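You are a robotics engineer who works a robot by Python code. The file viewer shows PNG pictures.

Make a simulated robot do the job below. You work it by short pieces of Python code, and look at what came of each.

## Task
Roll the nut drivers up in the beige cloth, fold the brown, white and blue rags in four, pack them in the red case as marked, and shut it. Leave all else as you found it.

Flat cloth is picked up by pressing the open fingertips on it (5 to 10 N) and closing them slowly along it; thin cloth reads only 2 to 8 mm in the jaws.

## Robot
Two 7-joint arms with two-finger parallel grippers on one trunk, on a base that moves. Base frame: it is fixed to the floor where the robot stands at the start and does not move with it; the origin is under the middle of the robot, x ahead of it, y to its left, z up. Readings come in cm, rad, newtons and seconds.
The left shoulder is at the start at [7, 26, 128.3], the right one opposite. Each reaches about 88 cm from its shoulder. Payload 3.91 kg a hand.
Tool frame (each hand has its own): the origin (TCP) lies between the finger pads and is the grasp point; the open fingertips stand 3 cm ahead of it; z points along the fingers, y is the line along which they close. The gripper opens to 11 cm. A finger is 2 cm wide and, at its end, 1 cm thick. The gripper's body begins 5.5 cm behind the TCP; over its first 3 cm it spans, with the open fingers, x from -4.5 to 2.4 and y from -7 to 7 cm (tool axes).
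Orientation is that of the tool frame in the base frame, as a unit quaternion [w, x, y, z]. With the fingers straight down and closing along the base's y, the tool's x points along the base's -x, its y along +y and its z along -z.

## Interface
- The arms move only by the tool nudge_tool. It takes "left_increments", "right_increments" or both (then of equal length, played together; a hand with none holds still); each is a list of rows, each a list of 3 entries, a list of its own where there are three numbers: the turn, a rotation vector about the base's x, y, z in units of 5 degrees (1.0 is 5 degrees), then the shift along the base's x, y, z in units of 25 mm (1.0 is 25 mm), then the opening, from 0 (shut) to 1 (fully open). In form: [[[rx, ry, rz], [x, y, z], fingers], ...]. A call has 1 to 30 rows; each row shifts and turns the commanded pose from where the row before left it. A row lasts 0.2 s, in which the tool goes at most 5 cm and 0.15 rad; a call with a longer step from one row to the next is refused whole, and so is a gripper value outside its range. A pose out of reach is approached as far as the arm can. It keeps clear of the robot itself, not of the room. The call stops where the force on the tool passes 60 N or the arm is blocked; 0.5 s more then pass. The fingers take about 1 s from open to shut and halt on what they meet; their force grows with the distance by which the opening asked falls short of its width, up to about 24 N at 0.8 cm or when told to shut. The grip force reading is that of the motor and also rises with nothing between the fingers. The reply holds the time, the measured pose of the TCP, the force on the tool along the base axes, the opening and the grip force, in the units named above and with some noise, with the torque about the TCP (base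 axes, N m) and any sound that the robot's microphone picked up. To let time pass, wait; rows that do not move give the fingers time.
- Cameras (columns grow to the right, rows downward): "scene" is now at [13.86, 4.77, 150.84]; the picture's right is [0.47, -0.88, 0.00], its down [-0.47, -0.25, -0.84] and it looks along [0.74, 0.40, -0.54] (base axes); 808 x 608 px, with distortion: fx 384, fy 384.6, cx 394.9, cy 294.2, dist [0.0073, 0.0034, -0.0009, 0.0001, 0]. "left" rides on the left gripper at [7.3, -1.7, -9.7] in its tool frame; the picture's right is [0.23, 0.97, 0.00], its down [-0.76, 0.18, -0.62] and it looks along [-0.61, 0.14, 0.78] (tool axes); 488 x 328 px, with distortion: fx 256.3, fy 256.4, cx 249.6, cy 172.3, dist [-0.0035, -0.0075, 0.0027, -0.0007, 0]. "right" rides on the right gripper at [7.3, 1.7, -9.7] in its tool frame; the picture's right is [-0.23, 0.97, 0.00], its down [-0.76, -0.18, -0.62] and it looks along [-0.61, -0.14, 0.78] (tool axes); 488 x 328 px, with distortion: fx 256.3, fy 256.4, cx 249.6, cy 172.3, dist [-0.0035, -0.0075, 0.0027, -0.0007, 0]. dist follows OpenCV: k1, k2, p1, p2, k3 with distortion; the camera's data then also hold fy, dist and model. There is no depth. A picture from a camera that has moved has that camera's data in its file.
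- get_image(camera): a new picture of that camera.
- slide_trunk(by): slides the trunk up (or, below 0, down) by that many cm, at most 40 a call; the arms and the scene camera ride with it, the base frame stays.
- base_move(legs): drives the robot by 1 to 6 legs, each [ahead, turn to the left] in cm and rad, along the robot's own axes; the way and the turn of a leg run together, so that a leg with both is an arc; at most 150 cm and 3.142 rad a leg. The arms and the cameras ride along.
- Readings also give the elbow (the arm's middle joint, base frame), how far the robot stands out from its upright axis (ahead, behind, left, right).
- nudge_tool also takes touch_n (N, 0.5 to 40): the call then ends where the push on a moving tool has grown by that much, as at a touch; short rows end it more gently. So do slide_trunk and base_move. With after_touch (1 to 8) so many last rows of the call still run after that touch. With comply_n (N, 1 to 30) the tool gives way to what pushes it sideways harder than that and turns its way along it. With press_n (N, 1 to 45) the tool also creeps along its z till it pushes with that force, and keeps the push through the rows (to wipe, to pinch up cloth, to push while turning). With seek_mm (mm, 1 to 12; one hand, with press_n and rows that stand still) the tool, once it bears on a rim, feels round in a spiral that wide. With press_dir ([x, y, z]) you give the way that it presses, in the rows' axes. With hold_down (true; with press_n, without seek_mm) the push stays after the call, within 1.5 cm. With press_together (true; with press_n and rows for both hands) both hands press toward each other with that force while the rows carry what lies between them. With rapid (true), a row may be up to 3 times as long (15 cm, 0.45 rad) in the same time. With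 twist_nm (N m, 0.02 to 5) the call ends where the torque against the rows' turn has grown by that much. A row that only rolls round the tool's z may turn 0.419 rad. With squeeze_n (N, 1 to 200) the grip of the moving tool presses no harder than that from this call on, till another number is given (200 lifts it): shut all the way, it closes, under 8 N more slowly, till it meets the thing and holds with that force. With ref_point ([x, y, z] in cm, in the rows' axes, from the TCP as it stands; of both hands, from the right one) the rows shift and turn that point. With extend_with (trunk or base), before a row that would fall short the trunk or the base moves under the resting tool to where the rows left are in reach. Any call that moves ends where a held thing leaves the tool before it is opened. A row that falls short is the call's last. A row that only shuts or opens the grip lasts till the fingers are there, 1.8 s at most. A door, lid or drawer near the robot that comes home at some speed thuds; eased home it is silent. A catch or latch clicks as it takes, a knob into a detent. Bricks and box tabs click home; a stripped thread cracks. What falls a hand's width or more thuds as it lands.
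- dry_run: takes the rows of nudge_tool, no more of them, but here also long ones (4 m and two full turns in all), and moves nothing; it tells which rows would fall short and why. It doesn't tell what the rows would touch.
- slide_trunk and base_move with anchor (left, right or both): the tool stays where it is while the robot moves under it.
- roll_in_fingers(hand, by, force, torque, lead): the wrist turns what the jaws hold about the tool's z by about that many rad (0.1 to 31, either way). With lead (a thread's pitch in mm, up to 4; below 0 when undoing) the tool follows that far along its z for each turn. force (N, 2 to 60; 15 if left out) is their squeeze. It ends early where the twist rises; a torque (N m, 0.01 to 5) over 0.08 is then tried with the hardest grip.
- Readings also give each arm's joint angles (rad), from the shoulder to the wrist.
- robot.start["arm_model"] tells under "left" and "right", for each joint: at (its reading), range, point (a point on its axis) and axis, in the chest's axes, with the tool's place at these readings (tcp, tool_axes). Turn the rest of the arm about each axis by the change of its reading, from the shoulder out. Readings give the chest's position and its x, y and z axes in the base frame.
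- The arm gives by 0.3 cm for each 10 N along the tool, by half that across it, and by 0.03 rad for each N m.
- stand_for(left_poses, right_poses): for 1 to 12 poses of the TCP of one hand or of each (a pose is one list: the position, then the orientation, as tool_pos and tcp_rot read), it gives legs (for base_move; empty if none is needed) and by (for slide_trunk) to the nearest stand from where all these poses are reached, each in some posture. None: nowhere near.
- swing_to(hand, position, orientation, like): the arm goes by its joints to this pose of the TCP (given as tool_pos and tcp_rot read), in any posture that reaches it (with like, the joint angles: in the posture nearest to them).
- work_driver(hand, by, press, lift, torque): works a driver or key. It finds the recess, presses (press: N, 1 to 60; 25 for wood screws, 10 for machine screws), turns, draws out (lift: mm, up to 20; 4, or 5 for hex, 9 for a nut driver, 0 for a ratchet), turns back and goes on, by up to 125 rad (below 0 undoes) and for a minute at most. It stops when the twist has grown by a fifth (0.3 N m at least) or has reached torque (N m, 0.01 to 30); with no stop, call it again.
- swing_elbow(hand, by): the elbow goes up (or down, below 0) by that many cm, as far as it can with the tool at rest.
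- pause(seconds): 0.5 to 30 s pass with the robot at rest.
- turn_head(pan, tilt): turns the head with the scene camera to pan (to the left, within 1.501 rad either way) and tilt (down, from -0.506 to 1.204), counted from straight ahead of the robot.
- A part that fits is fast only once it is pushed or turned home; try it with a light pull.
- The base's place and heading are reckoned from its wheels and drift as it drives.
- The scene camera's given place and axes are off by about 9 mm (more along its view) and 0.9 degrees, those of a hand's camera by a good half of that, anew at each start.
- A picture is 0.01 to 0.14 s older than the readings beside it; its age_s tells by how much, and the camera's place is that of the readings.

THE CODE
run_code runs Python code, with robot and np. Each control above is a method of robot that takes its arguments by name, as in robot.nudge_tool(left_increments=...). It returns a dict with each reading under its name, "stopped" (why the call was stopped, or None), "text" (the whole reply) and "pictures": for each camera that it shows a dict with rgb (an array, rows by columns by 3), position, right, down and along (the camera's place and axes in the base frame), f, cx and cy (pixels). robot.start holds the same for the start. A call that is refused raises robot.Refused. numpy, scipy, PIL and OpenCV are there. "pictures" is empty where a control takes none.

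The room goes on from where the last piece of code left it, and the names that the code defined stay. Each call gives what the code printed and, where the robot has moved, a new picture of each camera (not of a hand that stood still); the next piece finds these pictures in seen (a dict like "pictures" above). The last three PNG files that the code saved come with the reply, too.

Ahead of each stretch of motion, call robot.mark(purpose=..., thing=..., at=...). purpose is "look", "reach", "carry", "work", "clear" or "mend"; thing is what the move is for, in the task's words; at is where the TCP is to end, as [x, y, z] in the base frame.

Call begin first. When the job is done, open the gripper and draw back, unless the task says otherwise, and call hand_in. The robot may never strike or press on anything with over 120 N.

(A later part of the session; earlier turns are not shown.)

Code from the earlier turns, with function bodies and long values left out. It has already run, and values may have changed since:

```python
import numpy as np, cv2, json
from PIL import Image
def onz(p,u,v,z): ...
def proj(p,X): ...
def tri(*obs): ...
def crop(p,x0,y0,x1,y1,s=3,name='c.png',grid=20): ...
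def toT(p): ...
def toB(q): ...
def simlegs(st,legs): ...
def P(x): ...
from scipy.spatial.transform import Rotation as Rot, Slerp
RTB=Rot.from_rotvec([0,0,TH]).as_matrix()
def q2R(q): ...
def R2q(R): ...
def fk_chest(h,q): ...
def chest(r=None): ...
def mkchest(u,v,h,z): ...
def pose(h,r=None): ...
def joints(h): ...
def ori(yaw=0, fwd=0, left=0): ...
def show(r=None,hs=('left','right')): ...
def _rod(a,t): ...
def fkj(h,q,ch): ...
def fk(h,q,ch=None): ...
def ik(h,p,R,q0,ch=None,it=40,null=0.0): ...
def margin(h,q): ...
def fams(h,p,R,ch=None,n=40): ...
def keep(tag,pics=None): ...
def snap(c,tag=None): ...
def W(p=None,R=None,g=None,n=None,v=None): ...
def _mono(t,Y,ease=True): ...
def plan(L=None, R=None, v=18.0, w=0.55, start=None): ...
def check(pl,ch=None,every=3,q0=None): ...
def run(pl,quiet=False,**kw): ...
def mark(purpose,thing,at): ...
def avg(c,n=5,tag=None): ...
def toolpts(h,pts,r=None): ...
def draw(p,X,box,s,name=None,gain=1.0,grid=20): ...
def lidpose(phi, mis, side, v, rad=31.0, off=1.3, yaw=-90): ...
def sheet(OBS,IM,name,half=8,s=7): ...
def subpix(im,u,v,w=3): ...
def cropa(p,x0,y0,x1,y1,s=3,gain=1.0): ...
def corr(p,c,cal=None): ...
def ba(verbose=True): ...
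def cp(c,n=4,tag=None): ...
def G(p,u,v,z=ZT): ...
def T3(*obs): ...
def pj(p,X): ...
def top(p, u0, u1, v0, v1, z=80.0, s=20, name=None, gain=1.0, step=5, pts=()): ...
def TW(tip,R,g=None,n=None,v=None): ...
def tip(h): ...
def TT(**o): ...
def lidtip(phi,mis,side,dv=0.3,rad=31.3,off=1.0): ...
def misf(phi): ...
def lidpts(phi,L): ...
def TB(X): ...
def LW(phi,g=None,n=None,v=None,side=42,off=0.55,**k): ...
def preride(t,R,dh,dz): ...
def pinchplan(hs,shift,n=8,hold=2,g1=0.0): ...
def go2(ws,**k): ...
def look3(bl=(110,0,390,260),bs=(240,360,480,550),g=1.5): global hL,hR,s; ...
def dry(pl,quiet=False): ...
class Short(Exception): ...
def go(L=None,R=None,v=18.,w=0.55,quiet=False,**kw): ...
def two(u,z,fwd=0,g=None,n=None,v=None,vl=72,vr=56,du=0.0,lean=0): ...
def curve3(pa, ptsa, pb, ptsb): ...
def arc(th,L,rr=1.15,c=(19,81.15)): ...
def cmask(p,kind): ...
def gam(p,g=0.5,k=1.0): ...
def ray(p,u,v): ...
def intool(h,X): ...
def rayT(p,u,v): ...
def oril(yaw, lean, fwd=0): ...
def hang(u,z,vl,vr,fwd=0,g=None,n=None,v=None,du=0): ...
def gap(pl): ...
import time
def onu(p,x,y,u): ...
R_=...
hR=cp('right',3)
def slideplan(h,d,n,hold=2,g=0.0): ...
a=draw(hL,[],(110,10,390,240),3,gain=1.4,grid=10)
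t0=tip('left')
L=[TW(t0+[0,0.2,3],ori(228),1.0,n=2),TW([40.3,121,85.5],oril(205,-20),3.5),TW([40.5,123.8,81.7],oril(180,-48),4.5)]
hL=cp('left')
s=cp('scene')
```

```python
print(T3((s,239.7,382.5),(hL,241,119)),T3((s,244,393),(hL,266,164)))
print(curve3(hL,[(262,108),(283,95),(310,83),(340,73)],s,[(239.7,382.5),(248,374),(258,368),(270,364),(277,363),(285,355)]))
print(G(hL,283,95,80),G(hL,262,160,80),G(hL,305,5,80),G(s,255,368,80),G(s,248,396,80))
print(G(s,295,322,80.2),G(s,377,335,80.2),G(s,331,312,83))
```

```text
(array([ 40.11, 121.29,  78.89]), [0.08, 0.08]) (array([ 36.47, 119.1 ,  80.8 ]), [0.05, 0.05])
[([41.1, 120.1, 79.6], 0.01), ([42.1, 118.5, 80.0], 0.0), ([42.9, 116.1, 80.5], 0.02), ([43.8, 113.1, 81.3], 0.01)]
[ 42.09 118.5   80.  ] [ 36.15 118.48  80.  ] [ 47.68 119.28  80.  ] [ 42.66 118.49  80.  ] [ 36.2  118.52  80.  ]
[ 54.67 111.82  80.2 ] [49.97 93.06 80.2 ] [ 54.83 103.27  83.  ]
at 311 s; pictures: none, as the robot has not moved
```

```python
RW=oril(172,-50)
mark('reach','white rag',np.array([39.8,119.45,79.7])-3*RW[:,2])
L=[TW([40.15,122.0,79.7],oril(174,-50),4.3),TW([39.83,119.6,79.6],RW,2.6,n=3),TW([39.8,119.4,79.7],RW,0,n=3),W(n=2)]
r=go(L,None,v=8,w=0.5)
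hL=cp('left');draw(gam(hL,0.7,1.3),[],(130,20,370,240),4,'b.png',grid=10)
L=[TW([39.8,119.5,84],oril(174,-46)),TW([37,114,98],oril(185,-28)),TW([29,100,117.5],oril(200,-6))]
R_=[TW([25,64,94],ori(-95,6,20),5),TW([26,68,94],ori(-92,3,42),6),TW([27,74,93],ori(-90,0,70),8)]
pl=plan(L,R_,v=16,w=0.5);check(pl);dry(pl)
```

```text
t 317.8 stopped None base [-17.8  92.3] -0.052 chest z 127.96
left [ 40.17 121.73  81.7 ] z [-0.1  -0.76 -0.65] y [-0.09 -0.64  0.76] F [-0.2 -0.7 -0.5] open 0.0 gf 5.3 q [ 1.25  0.67 -2.18  0.92 -0.23  1.01 -0.89] elb [ 21. 138. 116.]
["left joints allow a turn about the tool's z of: [2.618, -4.712]"]
left rows 17 worst (np.float64(0.0), 17) min margin 0.26 q end [ 2.23  0.34 -1.83  1.97 -1.19  0.51  0.51] elbow [ 18. 126. 116.] [ 22. 144. 150.]
right rows 17 worst (np.float64(0.0), 17) min margin 0.3 q end [ 1.01  0.97 -1.54  1.73 -0.42  0.62 -2.4 ] elbow [  7.  33. 115.] [ 12.  36. 129.]
DRY(x1): ['every row is in reach']
at 318 s; pictures: scene, left, b.png
```

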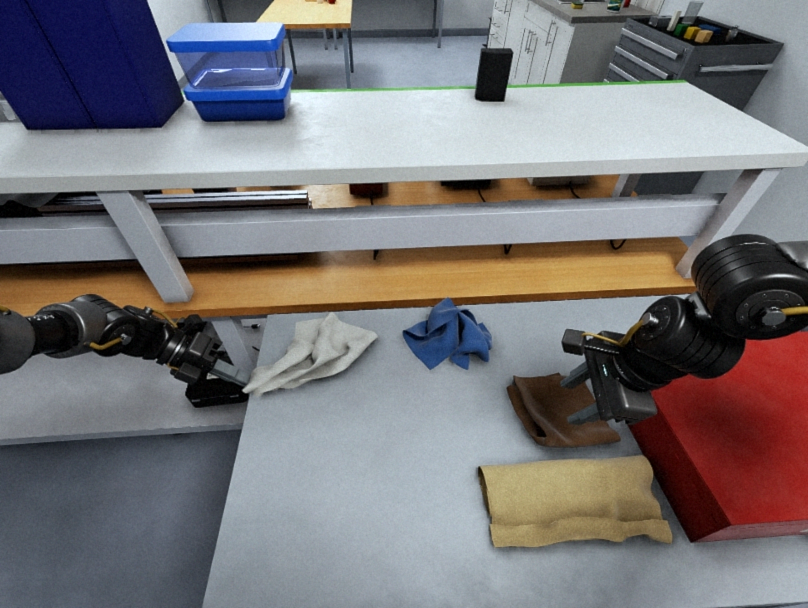

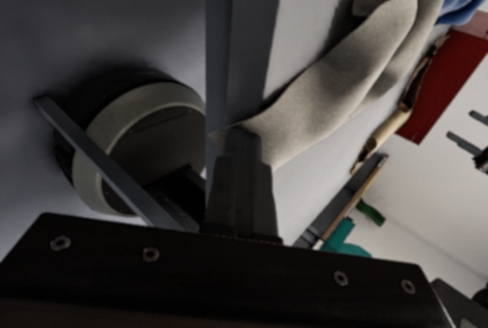

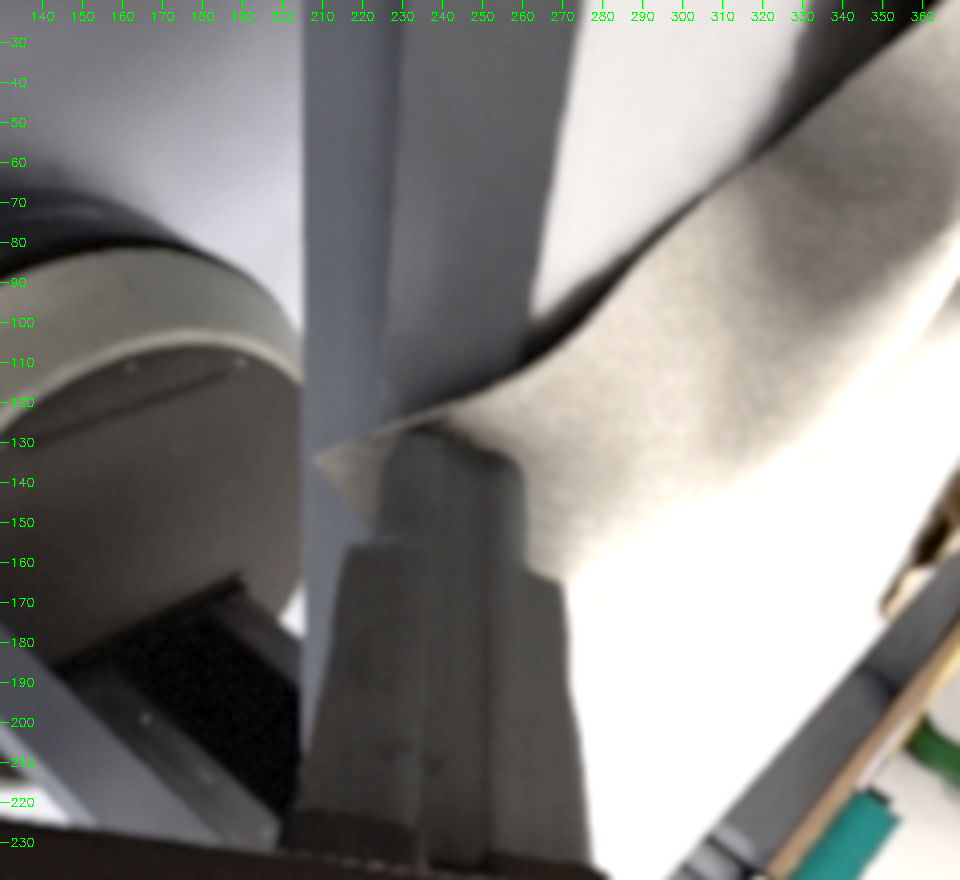

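```python
RW=oril(181,-58)
mark('mend','white rag',np.array([39.8,119.45,79.7])-3*RW[:,2])
L=[TW([40.0,121.7,81.0],oril(175,-52),1.0,n=2),TW([40.0,122.6,79.6],RW,5.2,n=4)]
r=go(L,None,v=8,w=0.5)
hL=cp('left');s=cp('scene');draw(gam(hL,0.7,1.3),[],(150,50,350,220),5,'b.png',grid=10)
draw(s,[],(200,340,300,420),8,'a.png',1.1,10)
```

```text
t 319.4 stopped None base [-17.8  92.3] -0.052 chest z 127.96
left [ 39.9  125.18  81.15] z [ 0.01 -0.85 -0.53] y [ 0.01 -0.53  0.85] F [-0.3 -0.7 -0.5] open 5.24 gf 0.1 q [ 1.1   0.74 -2.    0.82 -0.15  1.11 -0.84] elb [ 18. 140. 113.]
["left joints allow a turn about the tool's z of: [3.142, -4.538]"]
at 319 s; pictures: scene, left, b.png, a.png
```

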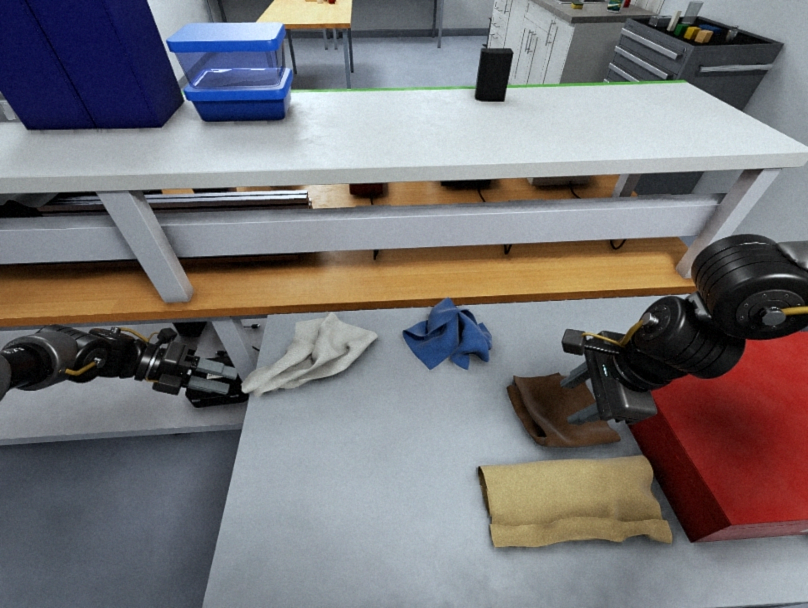

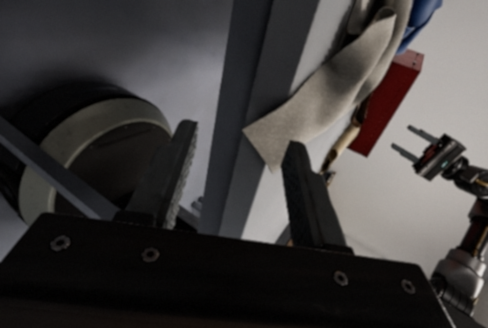

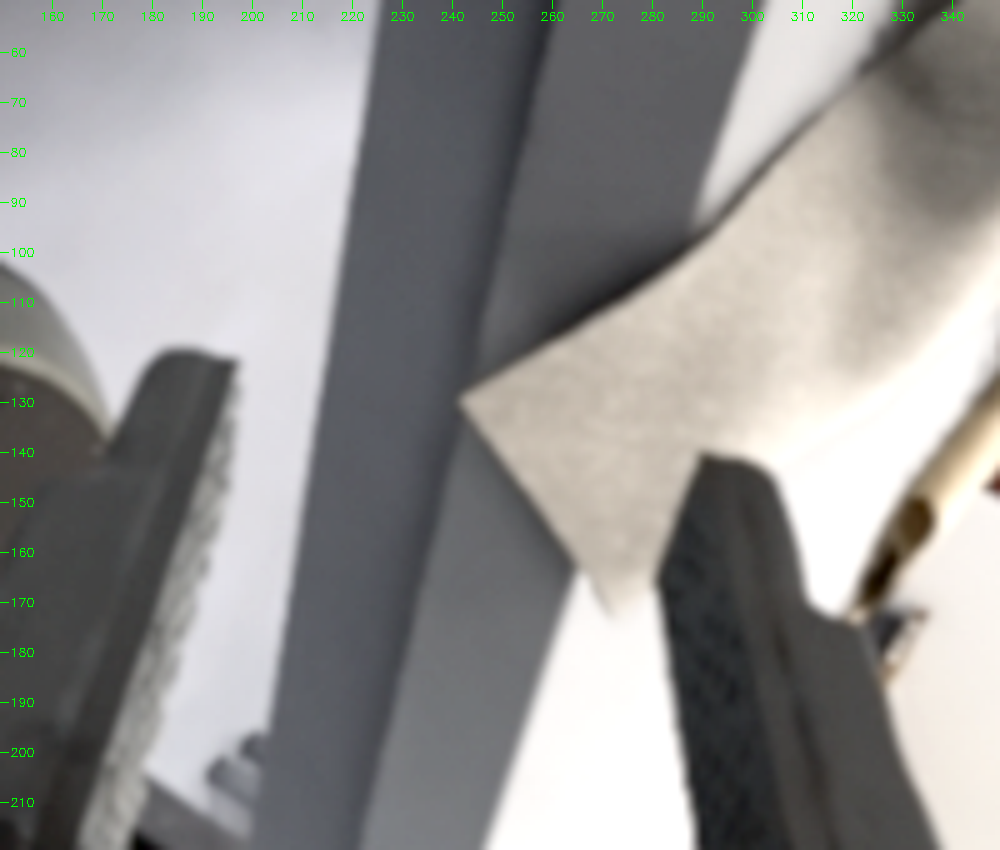

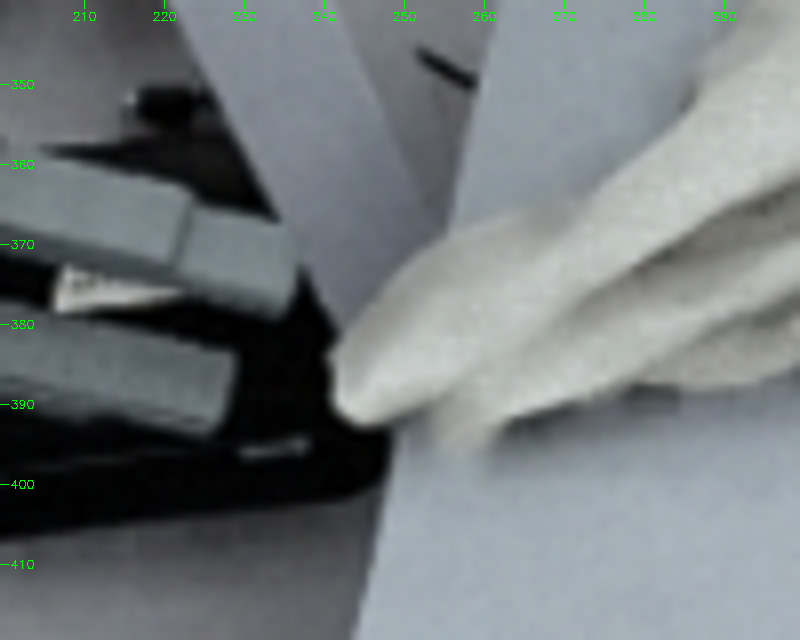

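```python
C,e=T3((s,240.7,384.5),(hL,241,129.5));print(C,e)
def fingers(t,R,g): 
    return [(np.array(t)+s_*g/2*R[:,1]).round(2) for s_ in (-1,1)]
for t,g in [([C[0]-0.25,121.0,79.0],5.2),([C[0]-0.3,119.0,79.0],5.2),([C[0]-0.3,119.25,79.5],0)]: print(fingers(t,RW,g))
```

```text
[ 39.85 121.19  78.47] [0.02, 0.02]
[array([ 39.58, 122.38,  76.8 ]), array([ 39.62, 119.62,  81.2 ])]
[array([ 39.53, 120.38,  76.8 ]), array([ 39.57, 117.62,  81.2 ])]
[array([ 39.55, 119.25,  79.5 ]), array([ 39.55, 119.25,  79.5 ])]
at 319 s; pictures: none, as the robot has not moved
```

```python
L=[TW([39.7,121.0,79.05],RW,5.2,n=2),TW([39.65,119.0,79.05],RW,5.2,n=2),TW([39.65,119.25,79.55],RW,0,n=6),W(n=2)]
r=go(L,None,v=8,w=0.5)
hL=cp('left');draw(gam(hL,0.7,1.3),[],(150,50,350,220),4,'b.png',grid=10)
```

```text
t 322.5 stopped None base [-17.8  92.3] -0.052 chest z 127.96
left [ 39.64 121.85  81.53] z [ 0.01 -0.86 -0.52] y [ 0.   -0.52  0.86] F [-0.4  1.5  7.6] open 0.66 gf 15.2 q [ 1.1   0.75 -1.97  0.93 -0.16  1.02 -0.83] elb [ 18. 140. 114.]
["left joints allow a turn about the tool's z of: [2.967, -4.712]"]
at 323 s; pictures: scene, left, b.png
```

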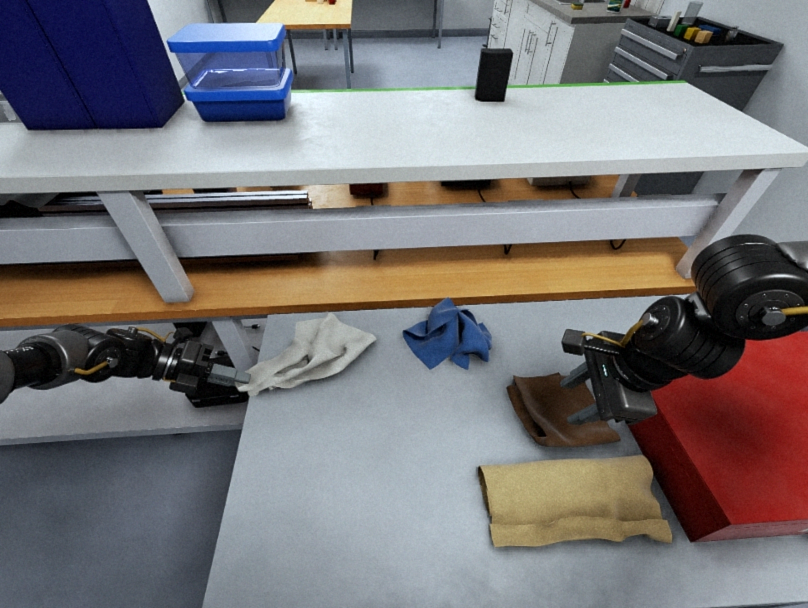

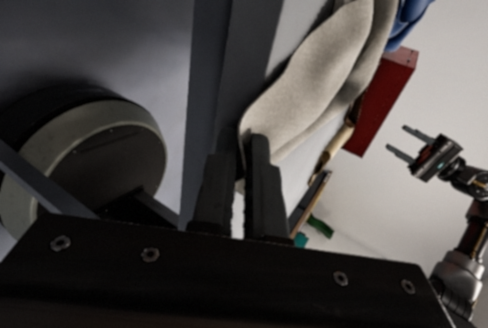

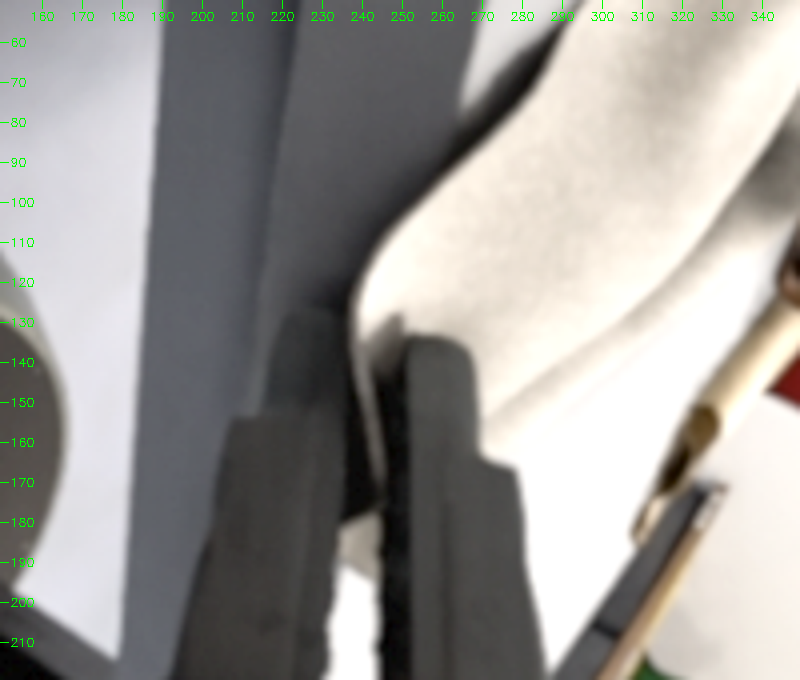

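```python
mark('work','white rag',[29,100.3,120.5])
r=run(plan([TW([39.65,119.3,80.5],RW,0,n=2),W(n=1)],None))
if r['left_opening']>0.1:
    L=[TW([39.6,119.3,85],oril(182,-50)),TW([37,114,98],oril(188,-28)),TW([29,100,117.5],oril(200,-6))]
    R_=[TW([25,64,94],ori(-95,6,20),5),TW([26,68,94],ori(-92,3,42),6),TW([27,74,93],ori(-90,0,70),8)]
    r=go(L,R_,v=16,w=0.5)
    time.sleep(1.0)
    hR=cp('right',2);s=cp('scene',2);hL=cp('left',1)
    draw(s,[],(270,240,440,460),5,'a.png',1.1,10)
    draw(hR,[],(100,0,400,240),4,'b.png',1.3,10)
```

```text
t 323.5 stopped None base [-17.8  92.3] -0.052 chest z 127.97
left [ 39.58 121.69  82.04] z [ 0.02 -0.85 -0.53] y [ 0.01 -0.53  0.85] F [-0.6 -0.9  6. ] open 0.42 gf 24.1 q [ 1.12  0.76 -1.97  0.98 -0.18  0.98 -0.82] elb [ 18. 141. 114.]
["left joints allow a turn about the tool's z of: [2.967, -4.887]"]
t 327.4 stopped None base [-17.8  92.3] -0.052 chest z 127.97
left [ 28.86 100.43 120.17] z [ 0.04 -0.09 -0.99] y [ 0.34 -0.94  0.1 ] F [ 0.5 -0.2 -0.6] open 0.33 gf 23.9 q [ 2.23  0.34 -1.85  1.98 -1.17  0.5   0.51] elb [ 21. 126. 150.]
right [27.05 71.22 94.04] z [-0.    0.94 -0.34] y [1. 0. 0.] F [3.2 2.  1.8] open 7.94 gf 0.0 q [ 1.2   0.96 -1.87  1.74 -0.18  0.64 -2.3 ] elb [  9.  36. 118.]
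["left joints allow a turn about the tool's z of: [3.665, -2.443]", "right joints allow a turn about the tool's z of: [5.585, -0.873]"]
at 329 s; pictures: scene, right, left, a.png, b.png
```

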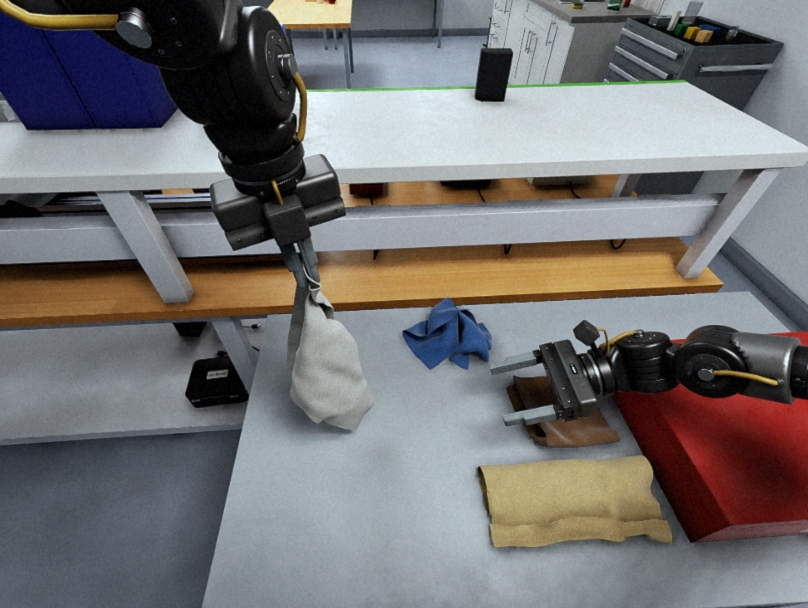

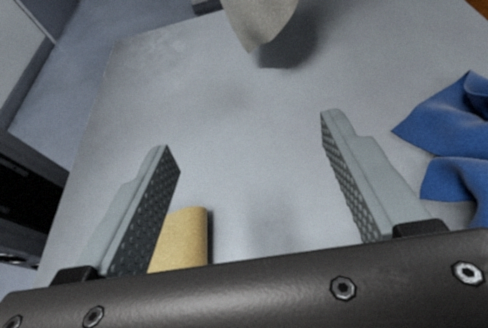

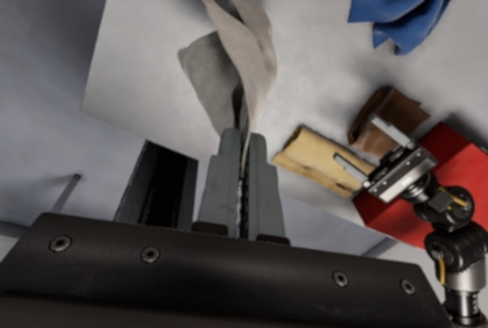

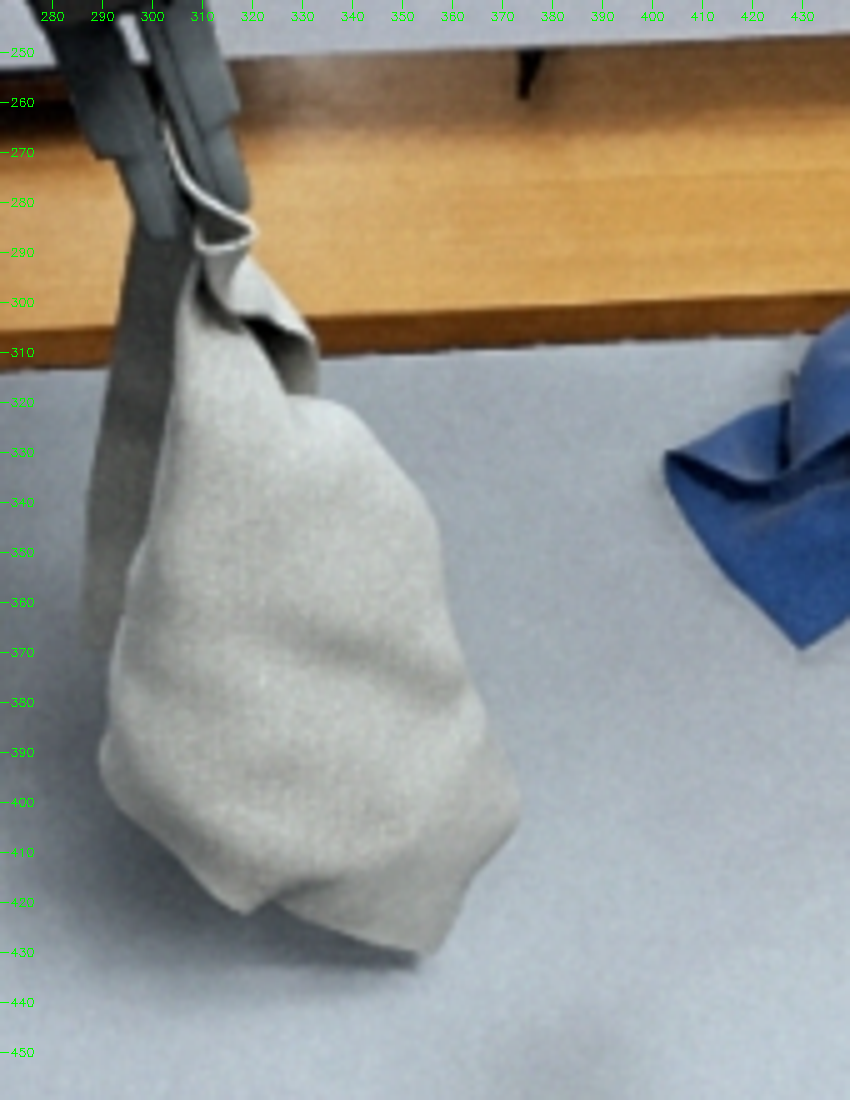

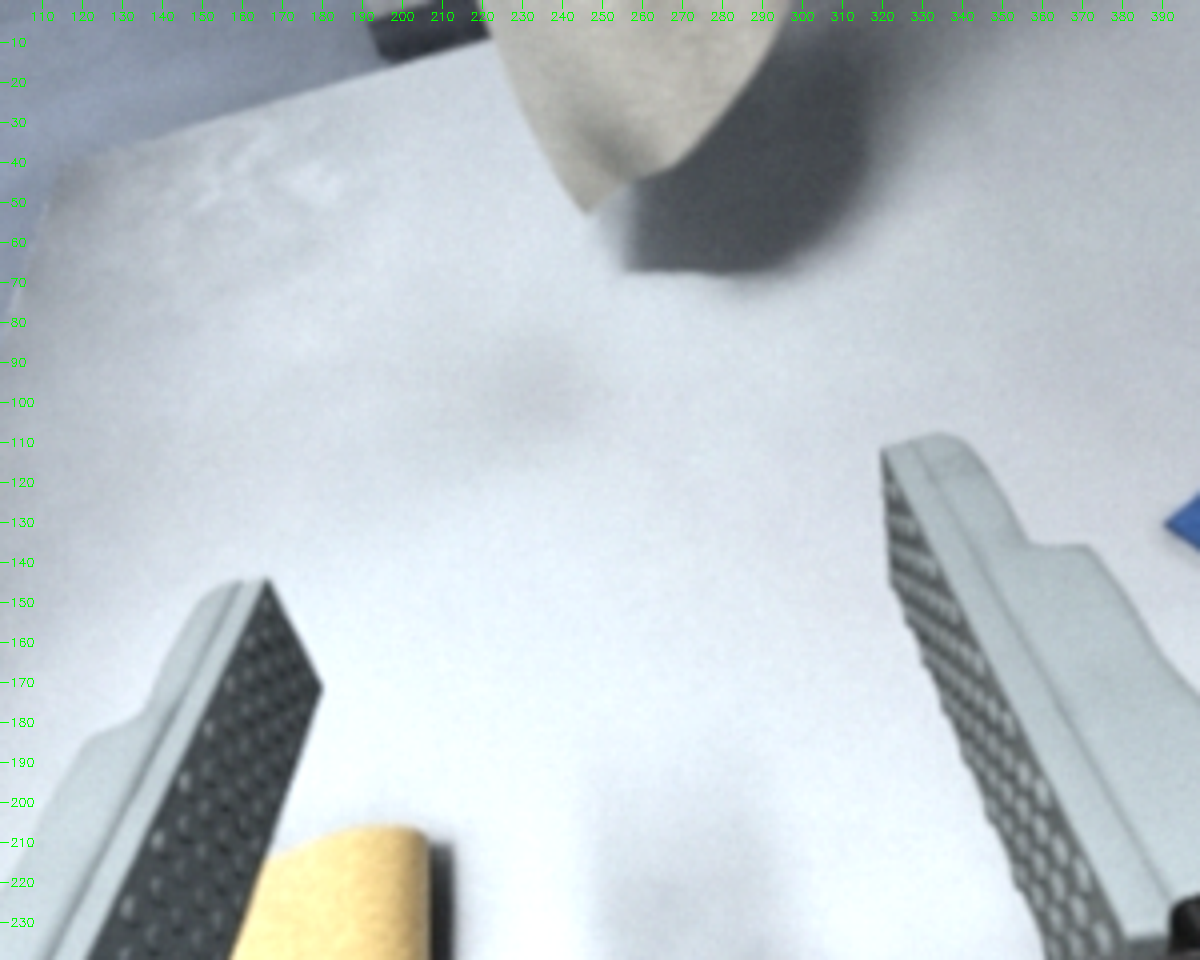

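```python
s=cp('scene',4);hL=cp('left',3);hR=cp('right',2)
draw(s,[],(270,240,350,340),10,'a.png',1.3,10)
draw(gam(hL,0.75,1.3),[],(160,0,310,220),5,'b.png',grid=10)
draw(s,[],(270,290,400,450),6,'c.png',1.2,10)
```

```text
at 330 s; pictures: a.png, b.png, c.png
```

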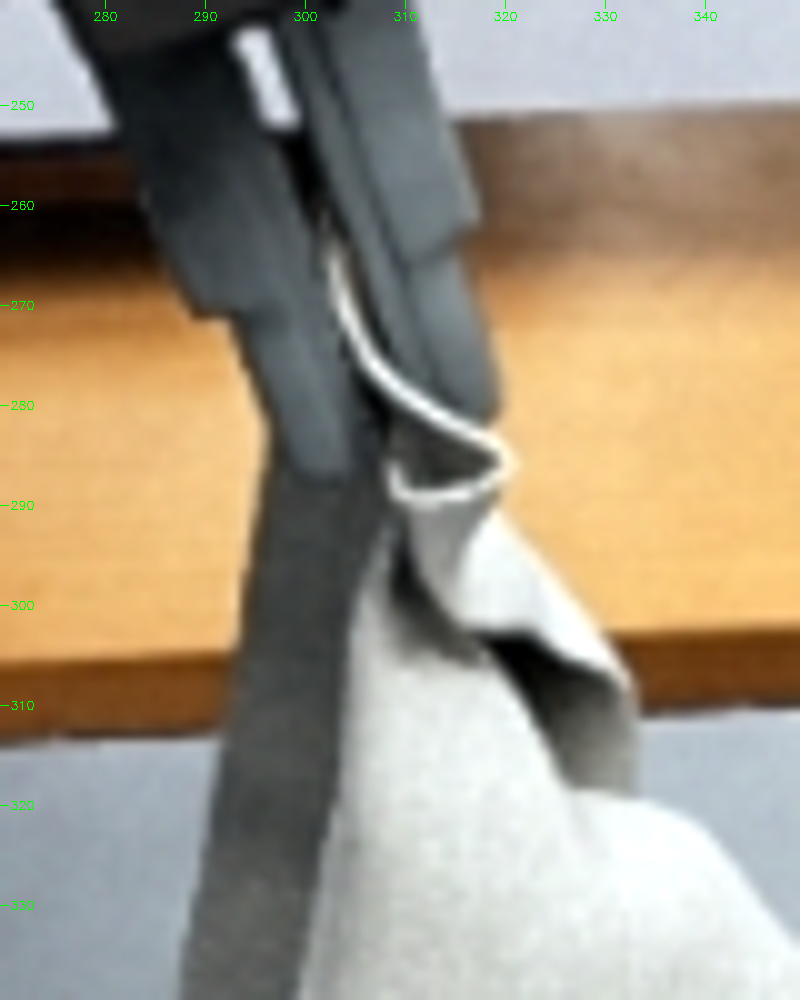

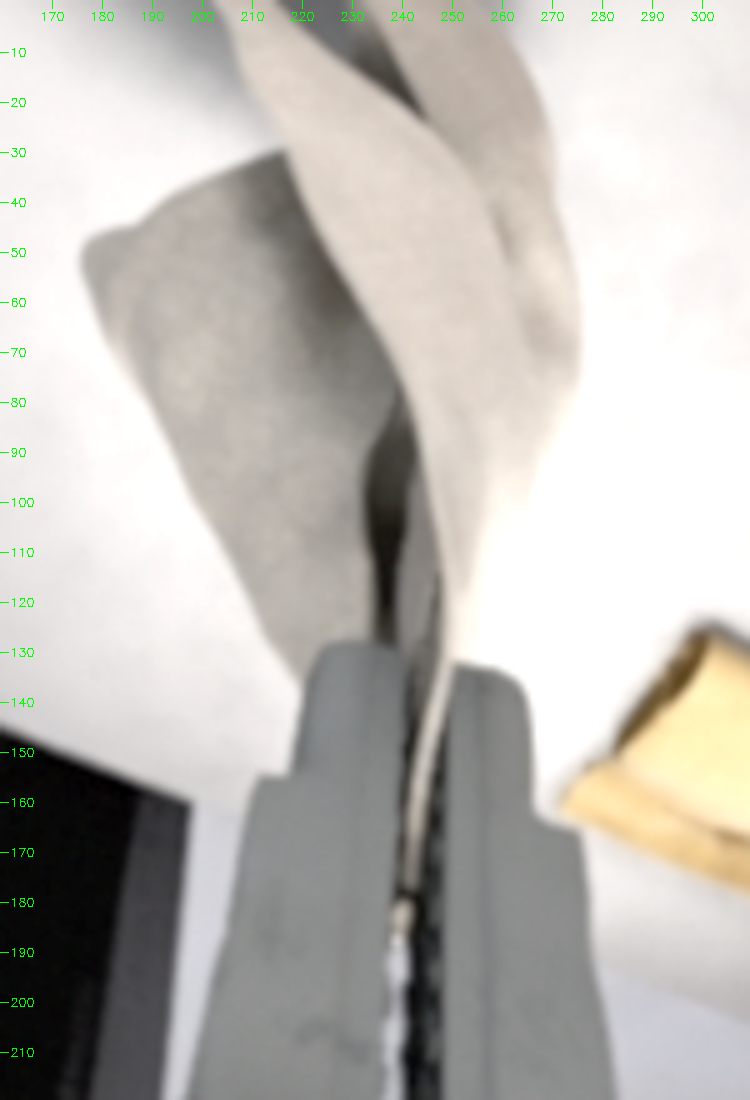

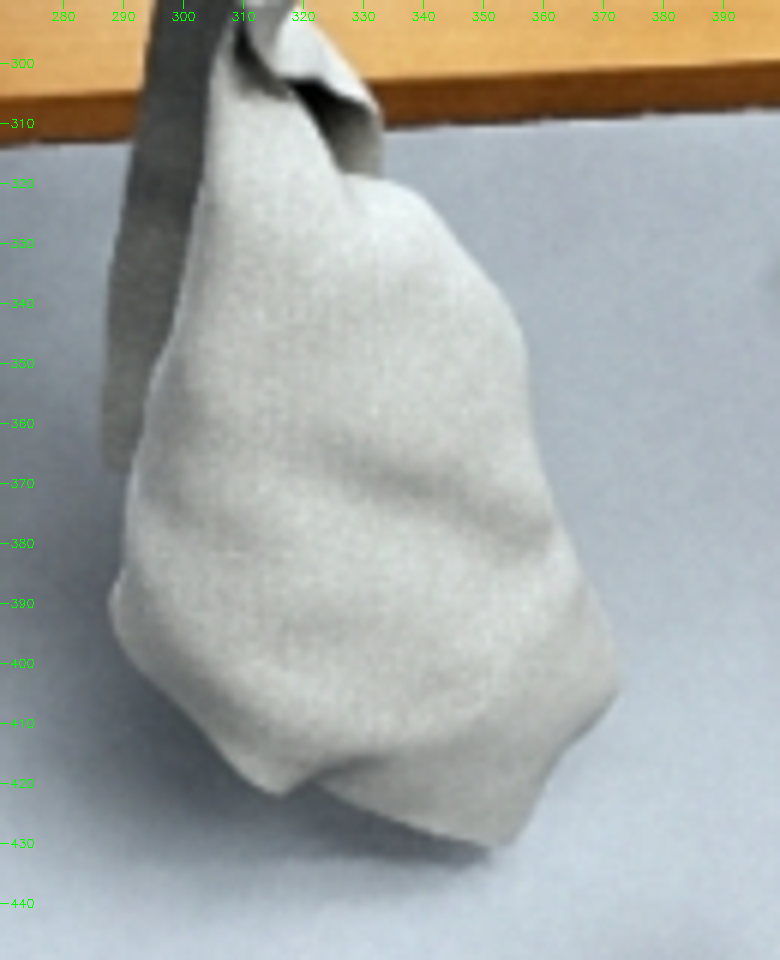

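```python
def onsphere(p,x,y,c,r_):
    a,d=rayT(p,x,y);A_=d@d;B_=2*d@(a-c);C_=(a-c)@(a-c)-r_*r_;D_=B_*B_-4*A_*C_
    return [(a+d*t).round(1) for t in ((-B_-np.sqrt(D_))/2/A_,(-B_+np.sqrt(D_))/2/A_)] if D_>0 else None
t0=tip('left');print(t0)
print(onsphere(s,287,368,t0,26),T3((s,353,430),(hR,247,53)))
print(curve3(s,[(295,295),(291,315),(287.5,340),(286.5,360)],hL,[(248,125),(243,90),(236,68),(226,50),(217,30),(210,15),(205,0),(195,-30)]))
print(T3((s,289,392),(hL,177,48)))
```

```text
[ 28.96921606 100.15532345 117.18510336]
[array([ 33.6, 108. ,  92.8]), array([  7.4,  96.6, 131.3])] (array([26.69, 97.48, 83.07]), [0.12, 0.12])
[([32.1, 103.0, 111.7], 0.0), ([32.6, 104.5, 107.3], 0.0), ([33.6, 106.4, 100.4], 0.01), ([33.7, 107.4, 95.1], 0.22)]
(array([ 26.24, 105.72,  97.52]), [0.01, 0.01])
at 330 s; pictures: none, as the robot has not moved
```

```python
mark('reach','white rag',[28,80,93])
L=[TW([29,102,117.6],ori(130,0,-3)),TW([29,104,118],ori(55,0,0))]
R_=[TW([27.5,77,93],ori(-90,0,78),8),TW([28.5,83,93],ori(-90,0,86),8)]
pl=plan(L,R_,v=16,w=0.7);check(pl)
r=go(L,R_,v=16,w=0.7)
time.sleep(2.0)
hR=cp('right',2);s=cp('scene',2);hL=cp('left',1)
draw(s,[],(250,260,420,440),6,'a.png',1.1,10)
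Image.fromarray(np.hstack([draw(hR,[],(130,0,380,200),3,gain=1.2),draw(hL,[],(130,0,380,200),3,gain=1.3)])).save('b.png')
```

```text
left rows 19 worst (np.float64(0.0), 19) min margin 0.31 q end [ 2.34  0.33 -2.    1.96 -1.15  0.61 -2.1 ] elbow [ 18. 126. 150.] [ 20. 126. 152.]
right rows 19 worst (np.float64(0.0), 19) min margin 0.67 q end [ 0.93  0.76 -1.63  1.59 -0.06  0.73 -2.29] elbow [  8.  36. 110.] [ 10.  41. 118.]
t 334.6 stopped None base [-17.8  92.3] -0.052 chest z 127.96
left [ 29.   103.88 120.96] z [ 0.  0. -1.] y [-0.82  0.57 -0.  ] F [ 0.6 -0.1 -0.4] open 0.33 gf 24.4 q [ 2.4   0.3  -2.1   1.98 -1.03  0.62 -2.07] elb [ 17. 125. 154.]
right [28.56 79.99 93.26] z [-0.01  1.   -0.07] y [1.   0.01 0.  ] F [3.8 1.4 2.1] open 7.94 gf 0.0 q [ 1.    0.75 -1.77  1.59  0.08  0.73 -2.23] elb [ 12.  41. 111.]
["left joints allow a turn about the tool's z of: [1.047, -5.061]", "right joints allow a turn about the tool's z of: [5.76, -1.047]"]
at 337 s; pictures: scene, right, left, a.png, b.png
```

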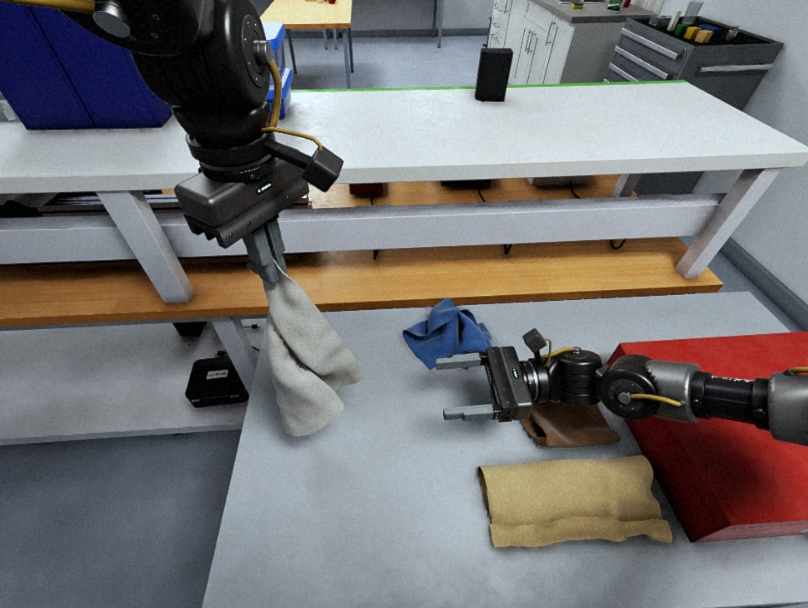

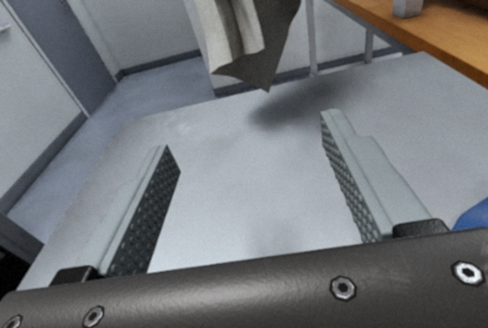

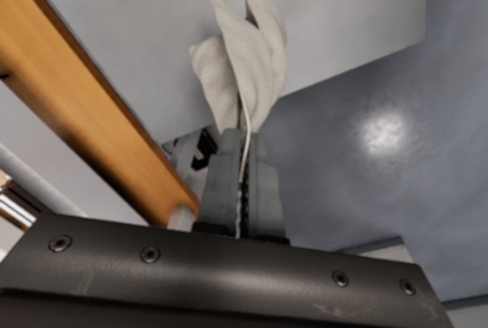

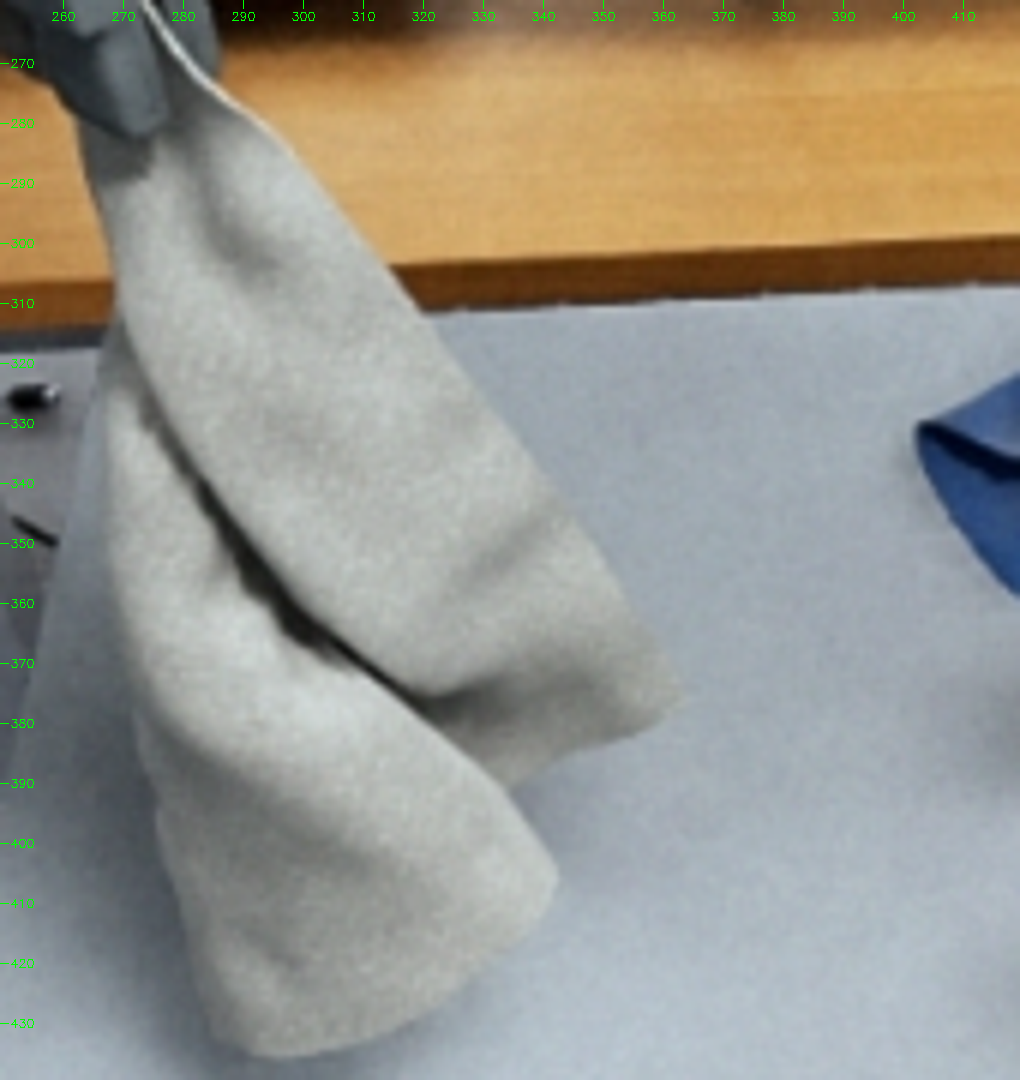

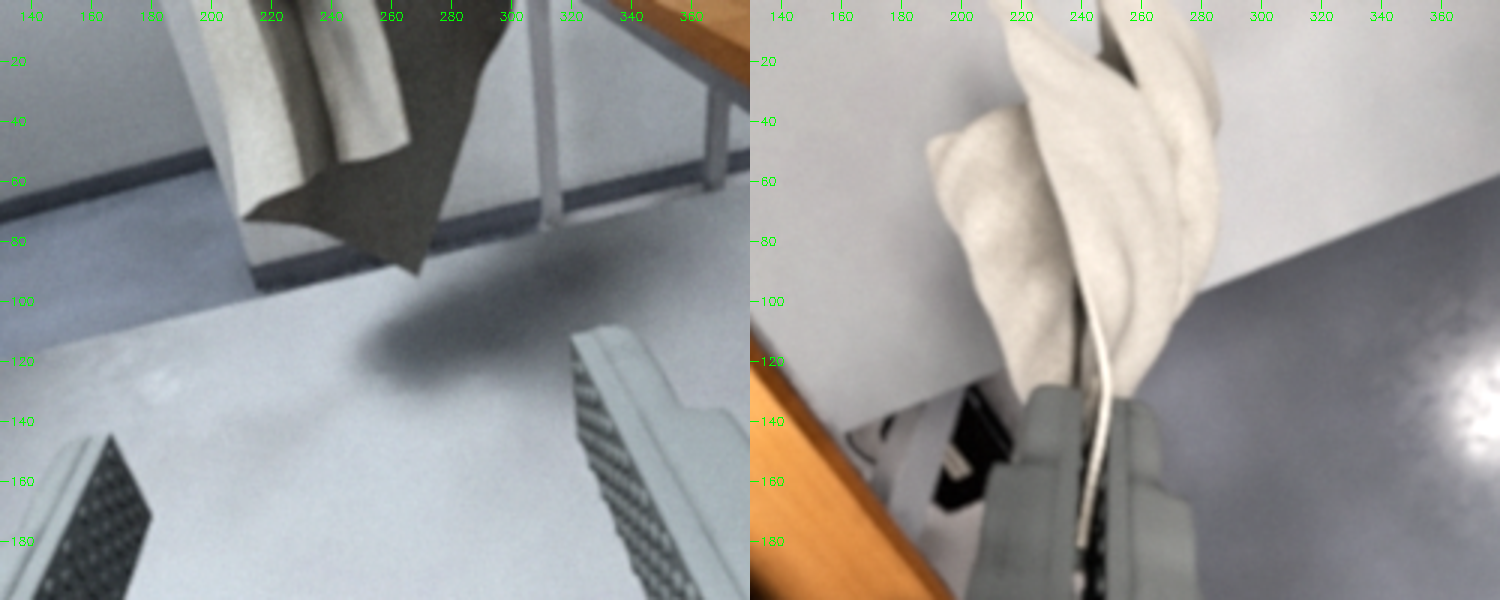

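```python
print(T3((s,363,377),(hR,266,47)))
print(curve3(s,[(356,381.5),(346,385),(336,390.5)],hR,[(266,47),(255,52),(243,54),(231,58),(220,65),(211,73)]))
print(curve3(s,[(357,364),(345,346),(330,326)],hR,[(266,47),(260,22),(254,0),(245,-30)]))
ims=[]
for i in range(5):
    p=cp('right',1);ims.append(draw(p,[],(190,0,310,100),3,gain=1.2,grid=10));time.sleep(0.15)
Image.fromarray(np.hstack(ims)).save('b.png')
```

```text
(array([30.6 , 95.17, 93.8 ]), [0.02, 0.02])
[([30.1, 96.3, 93.4], 0.0), ([29.9, 98.0, 92.8], 0.01), ([29.3, 99.6, 92.3], 0.0)]
[([30.2, 95.8, 98.1], 0.0), ([31.0, 97.5, 99.8], 1.15), ([32.1, 99.6, 100.8], 2.76)]
at 337 s; pictures: b.png
```

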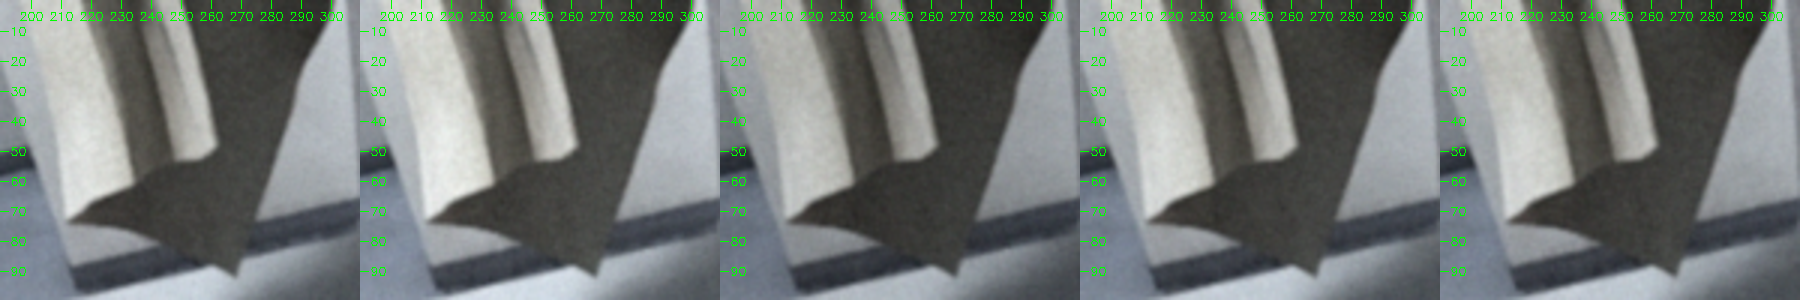

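```python
RG=Rot.from_rotvec([0,0,np.radians(6)]).as_matrix()@ori(-90,0,74)
mark('reach','white rag',np.array([30.0,97.35,94.1])-3*RG[:,2])
r=go(None,[TW([30.4,93.8,95.0],RG,4.2)],v=12,w=0.5)
hR=cp('right',2);s=cp('scene',2)
draw(s,[],(300,320,420,420),8,'a.png',1.1,10)
draw(hR,[],(160,20,330,190),5,'b.png',1.2,10)
```

```text
t 338.7 stopped None base [-17.8  92.3] -0.052 chest z 127.96
right [30.63 90.95 95.74] z [-0.09  0.96 -0.27] y [1.  0.1 0. ] F [3.7 2.  1.6] open 4.18 gf 0.1 q [ 1.19  0.52 -1.8   1.61 -0.13  0.48 -2.15] elb [ 19.  48. 114.]
["right joints allow a turn about the tool's z of: [5.76, -1.222]"]
at 339 s; pictures: scene, right, a.png, b.png
```

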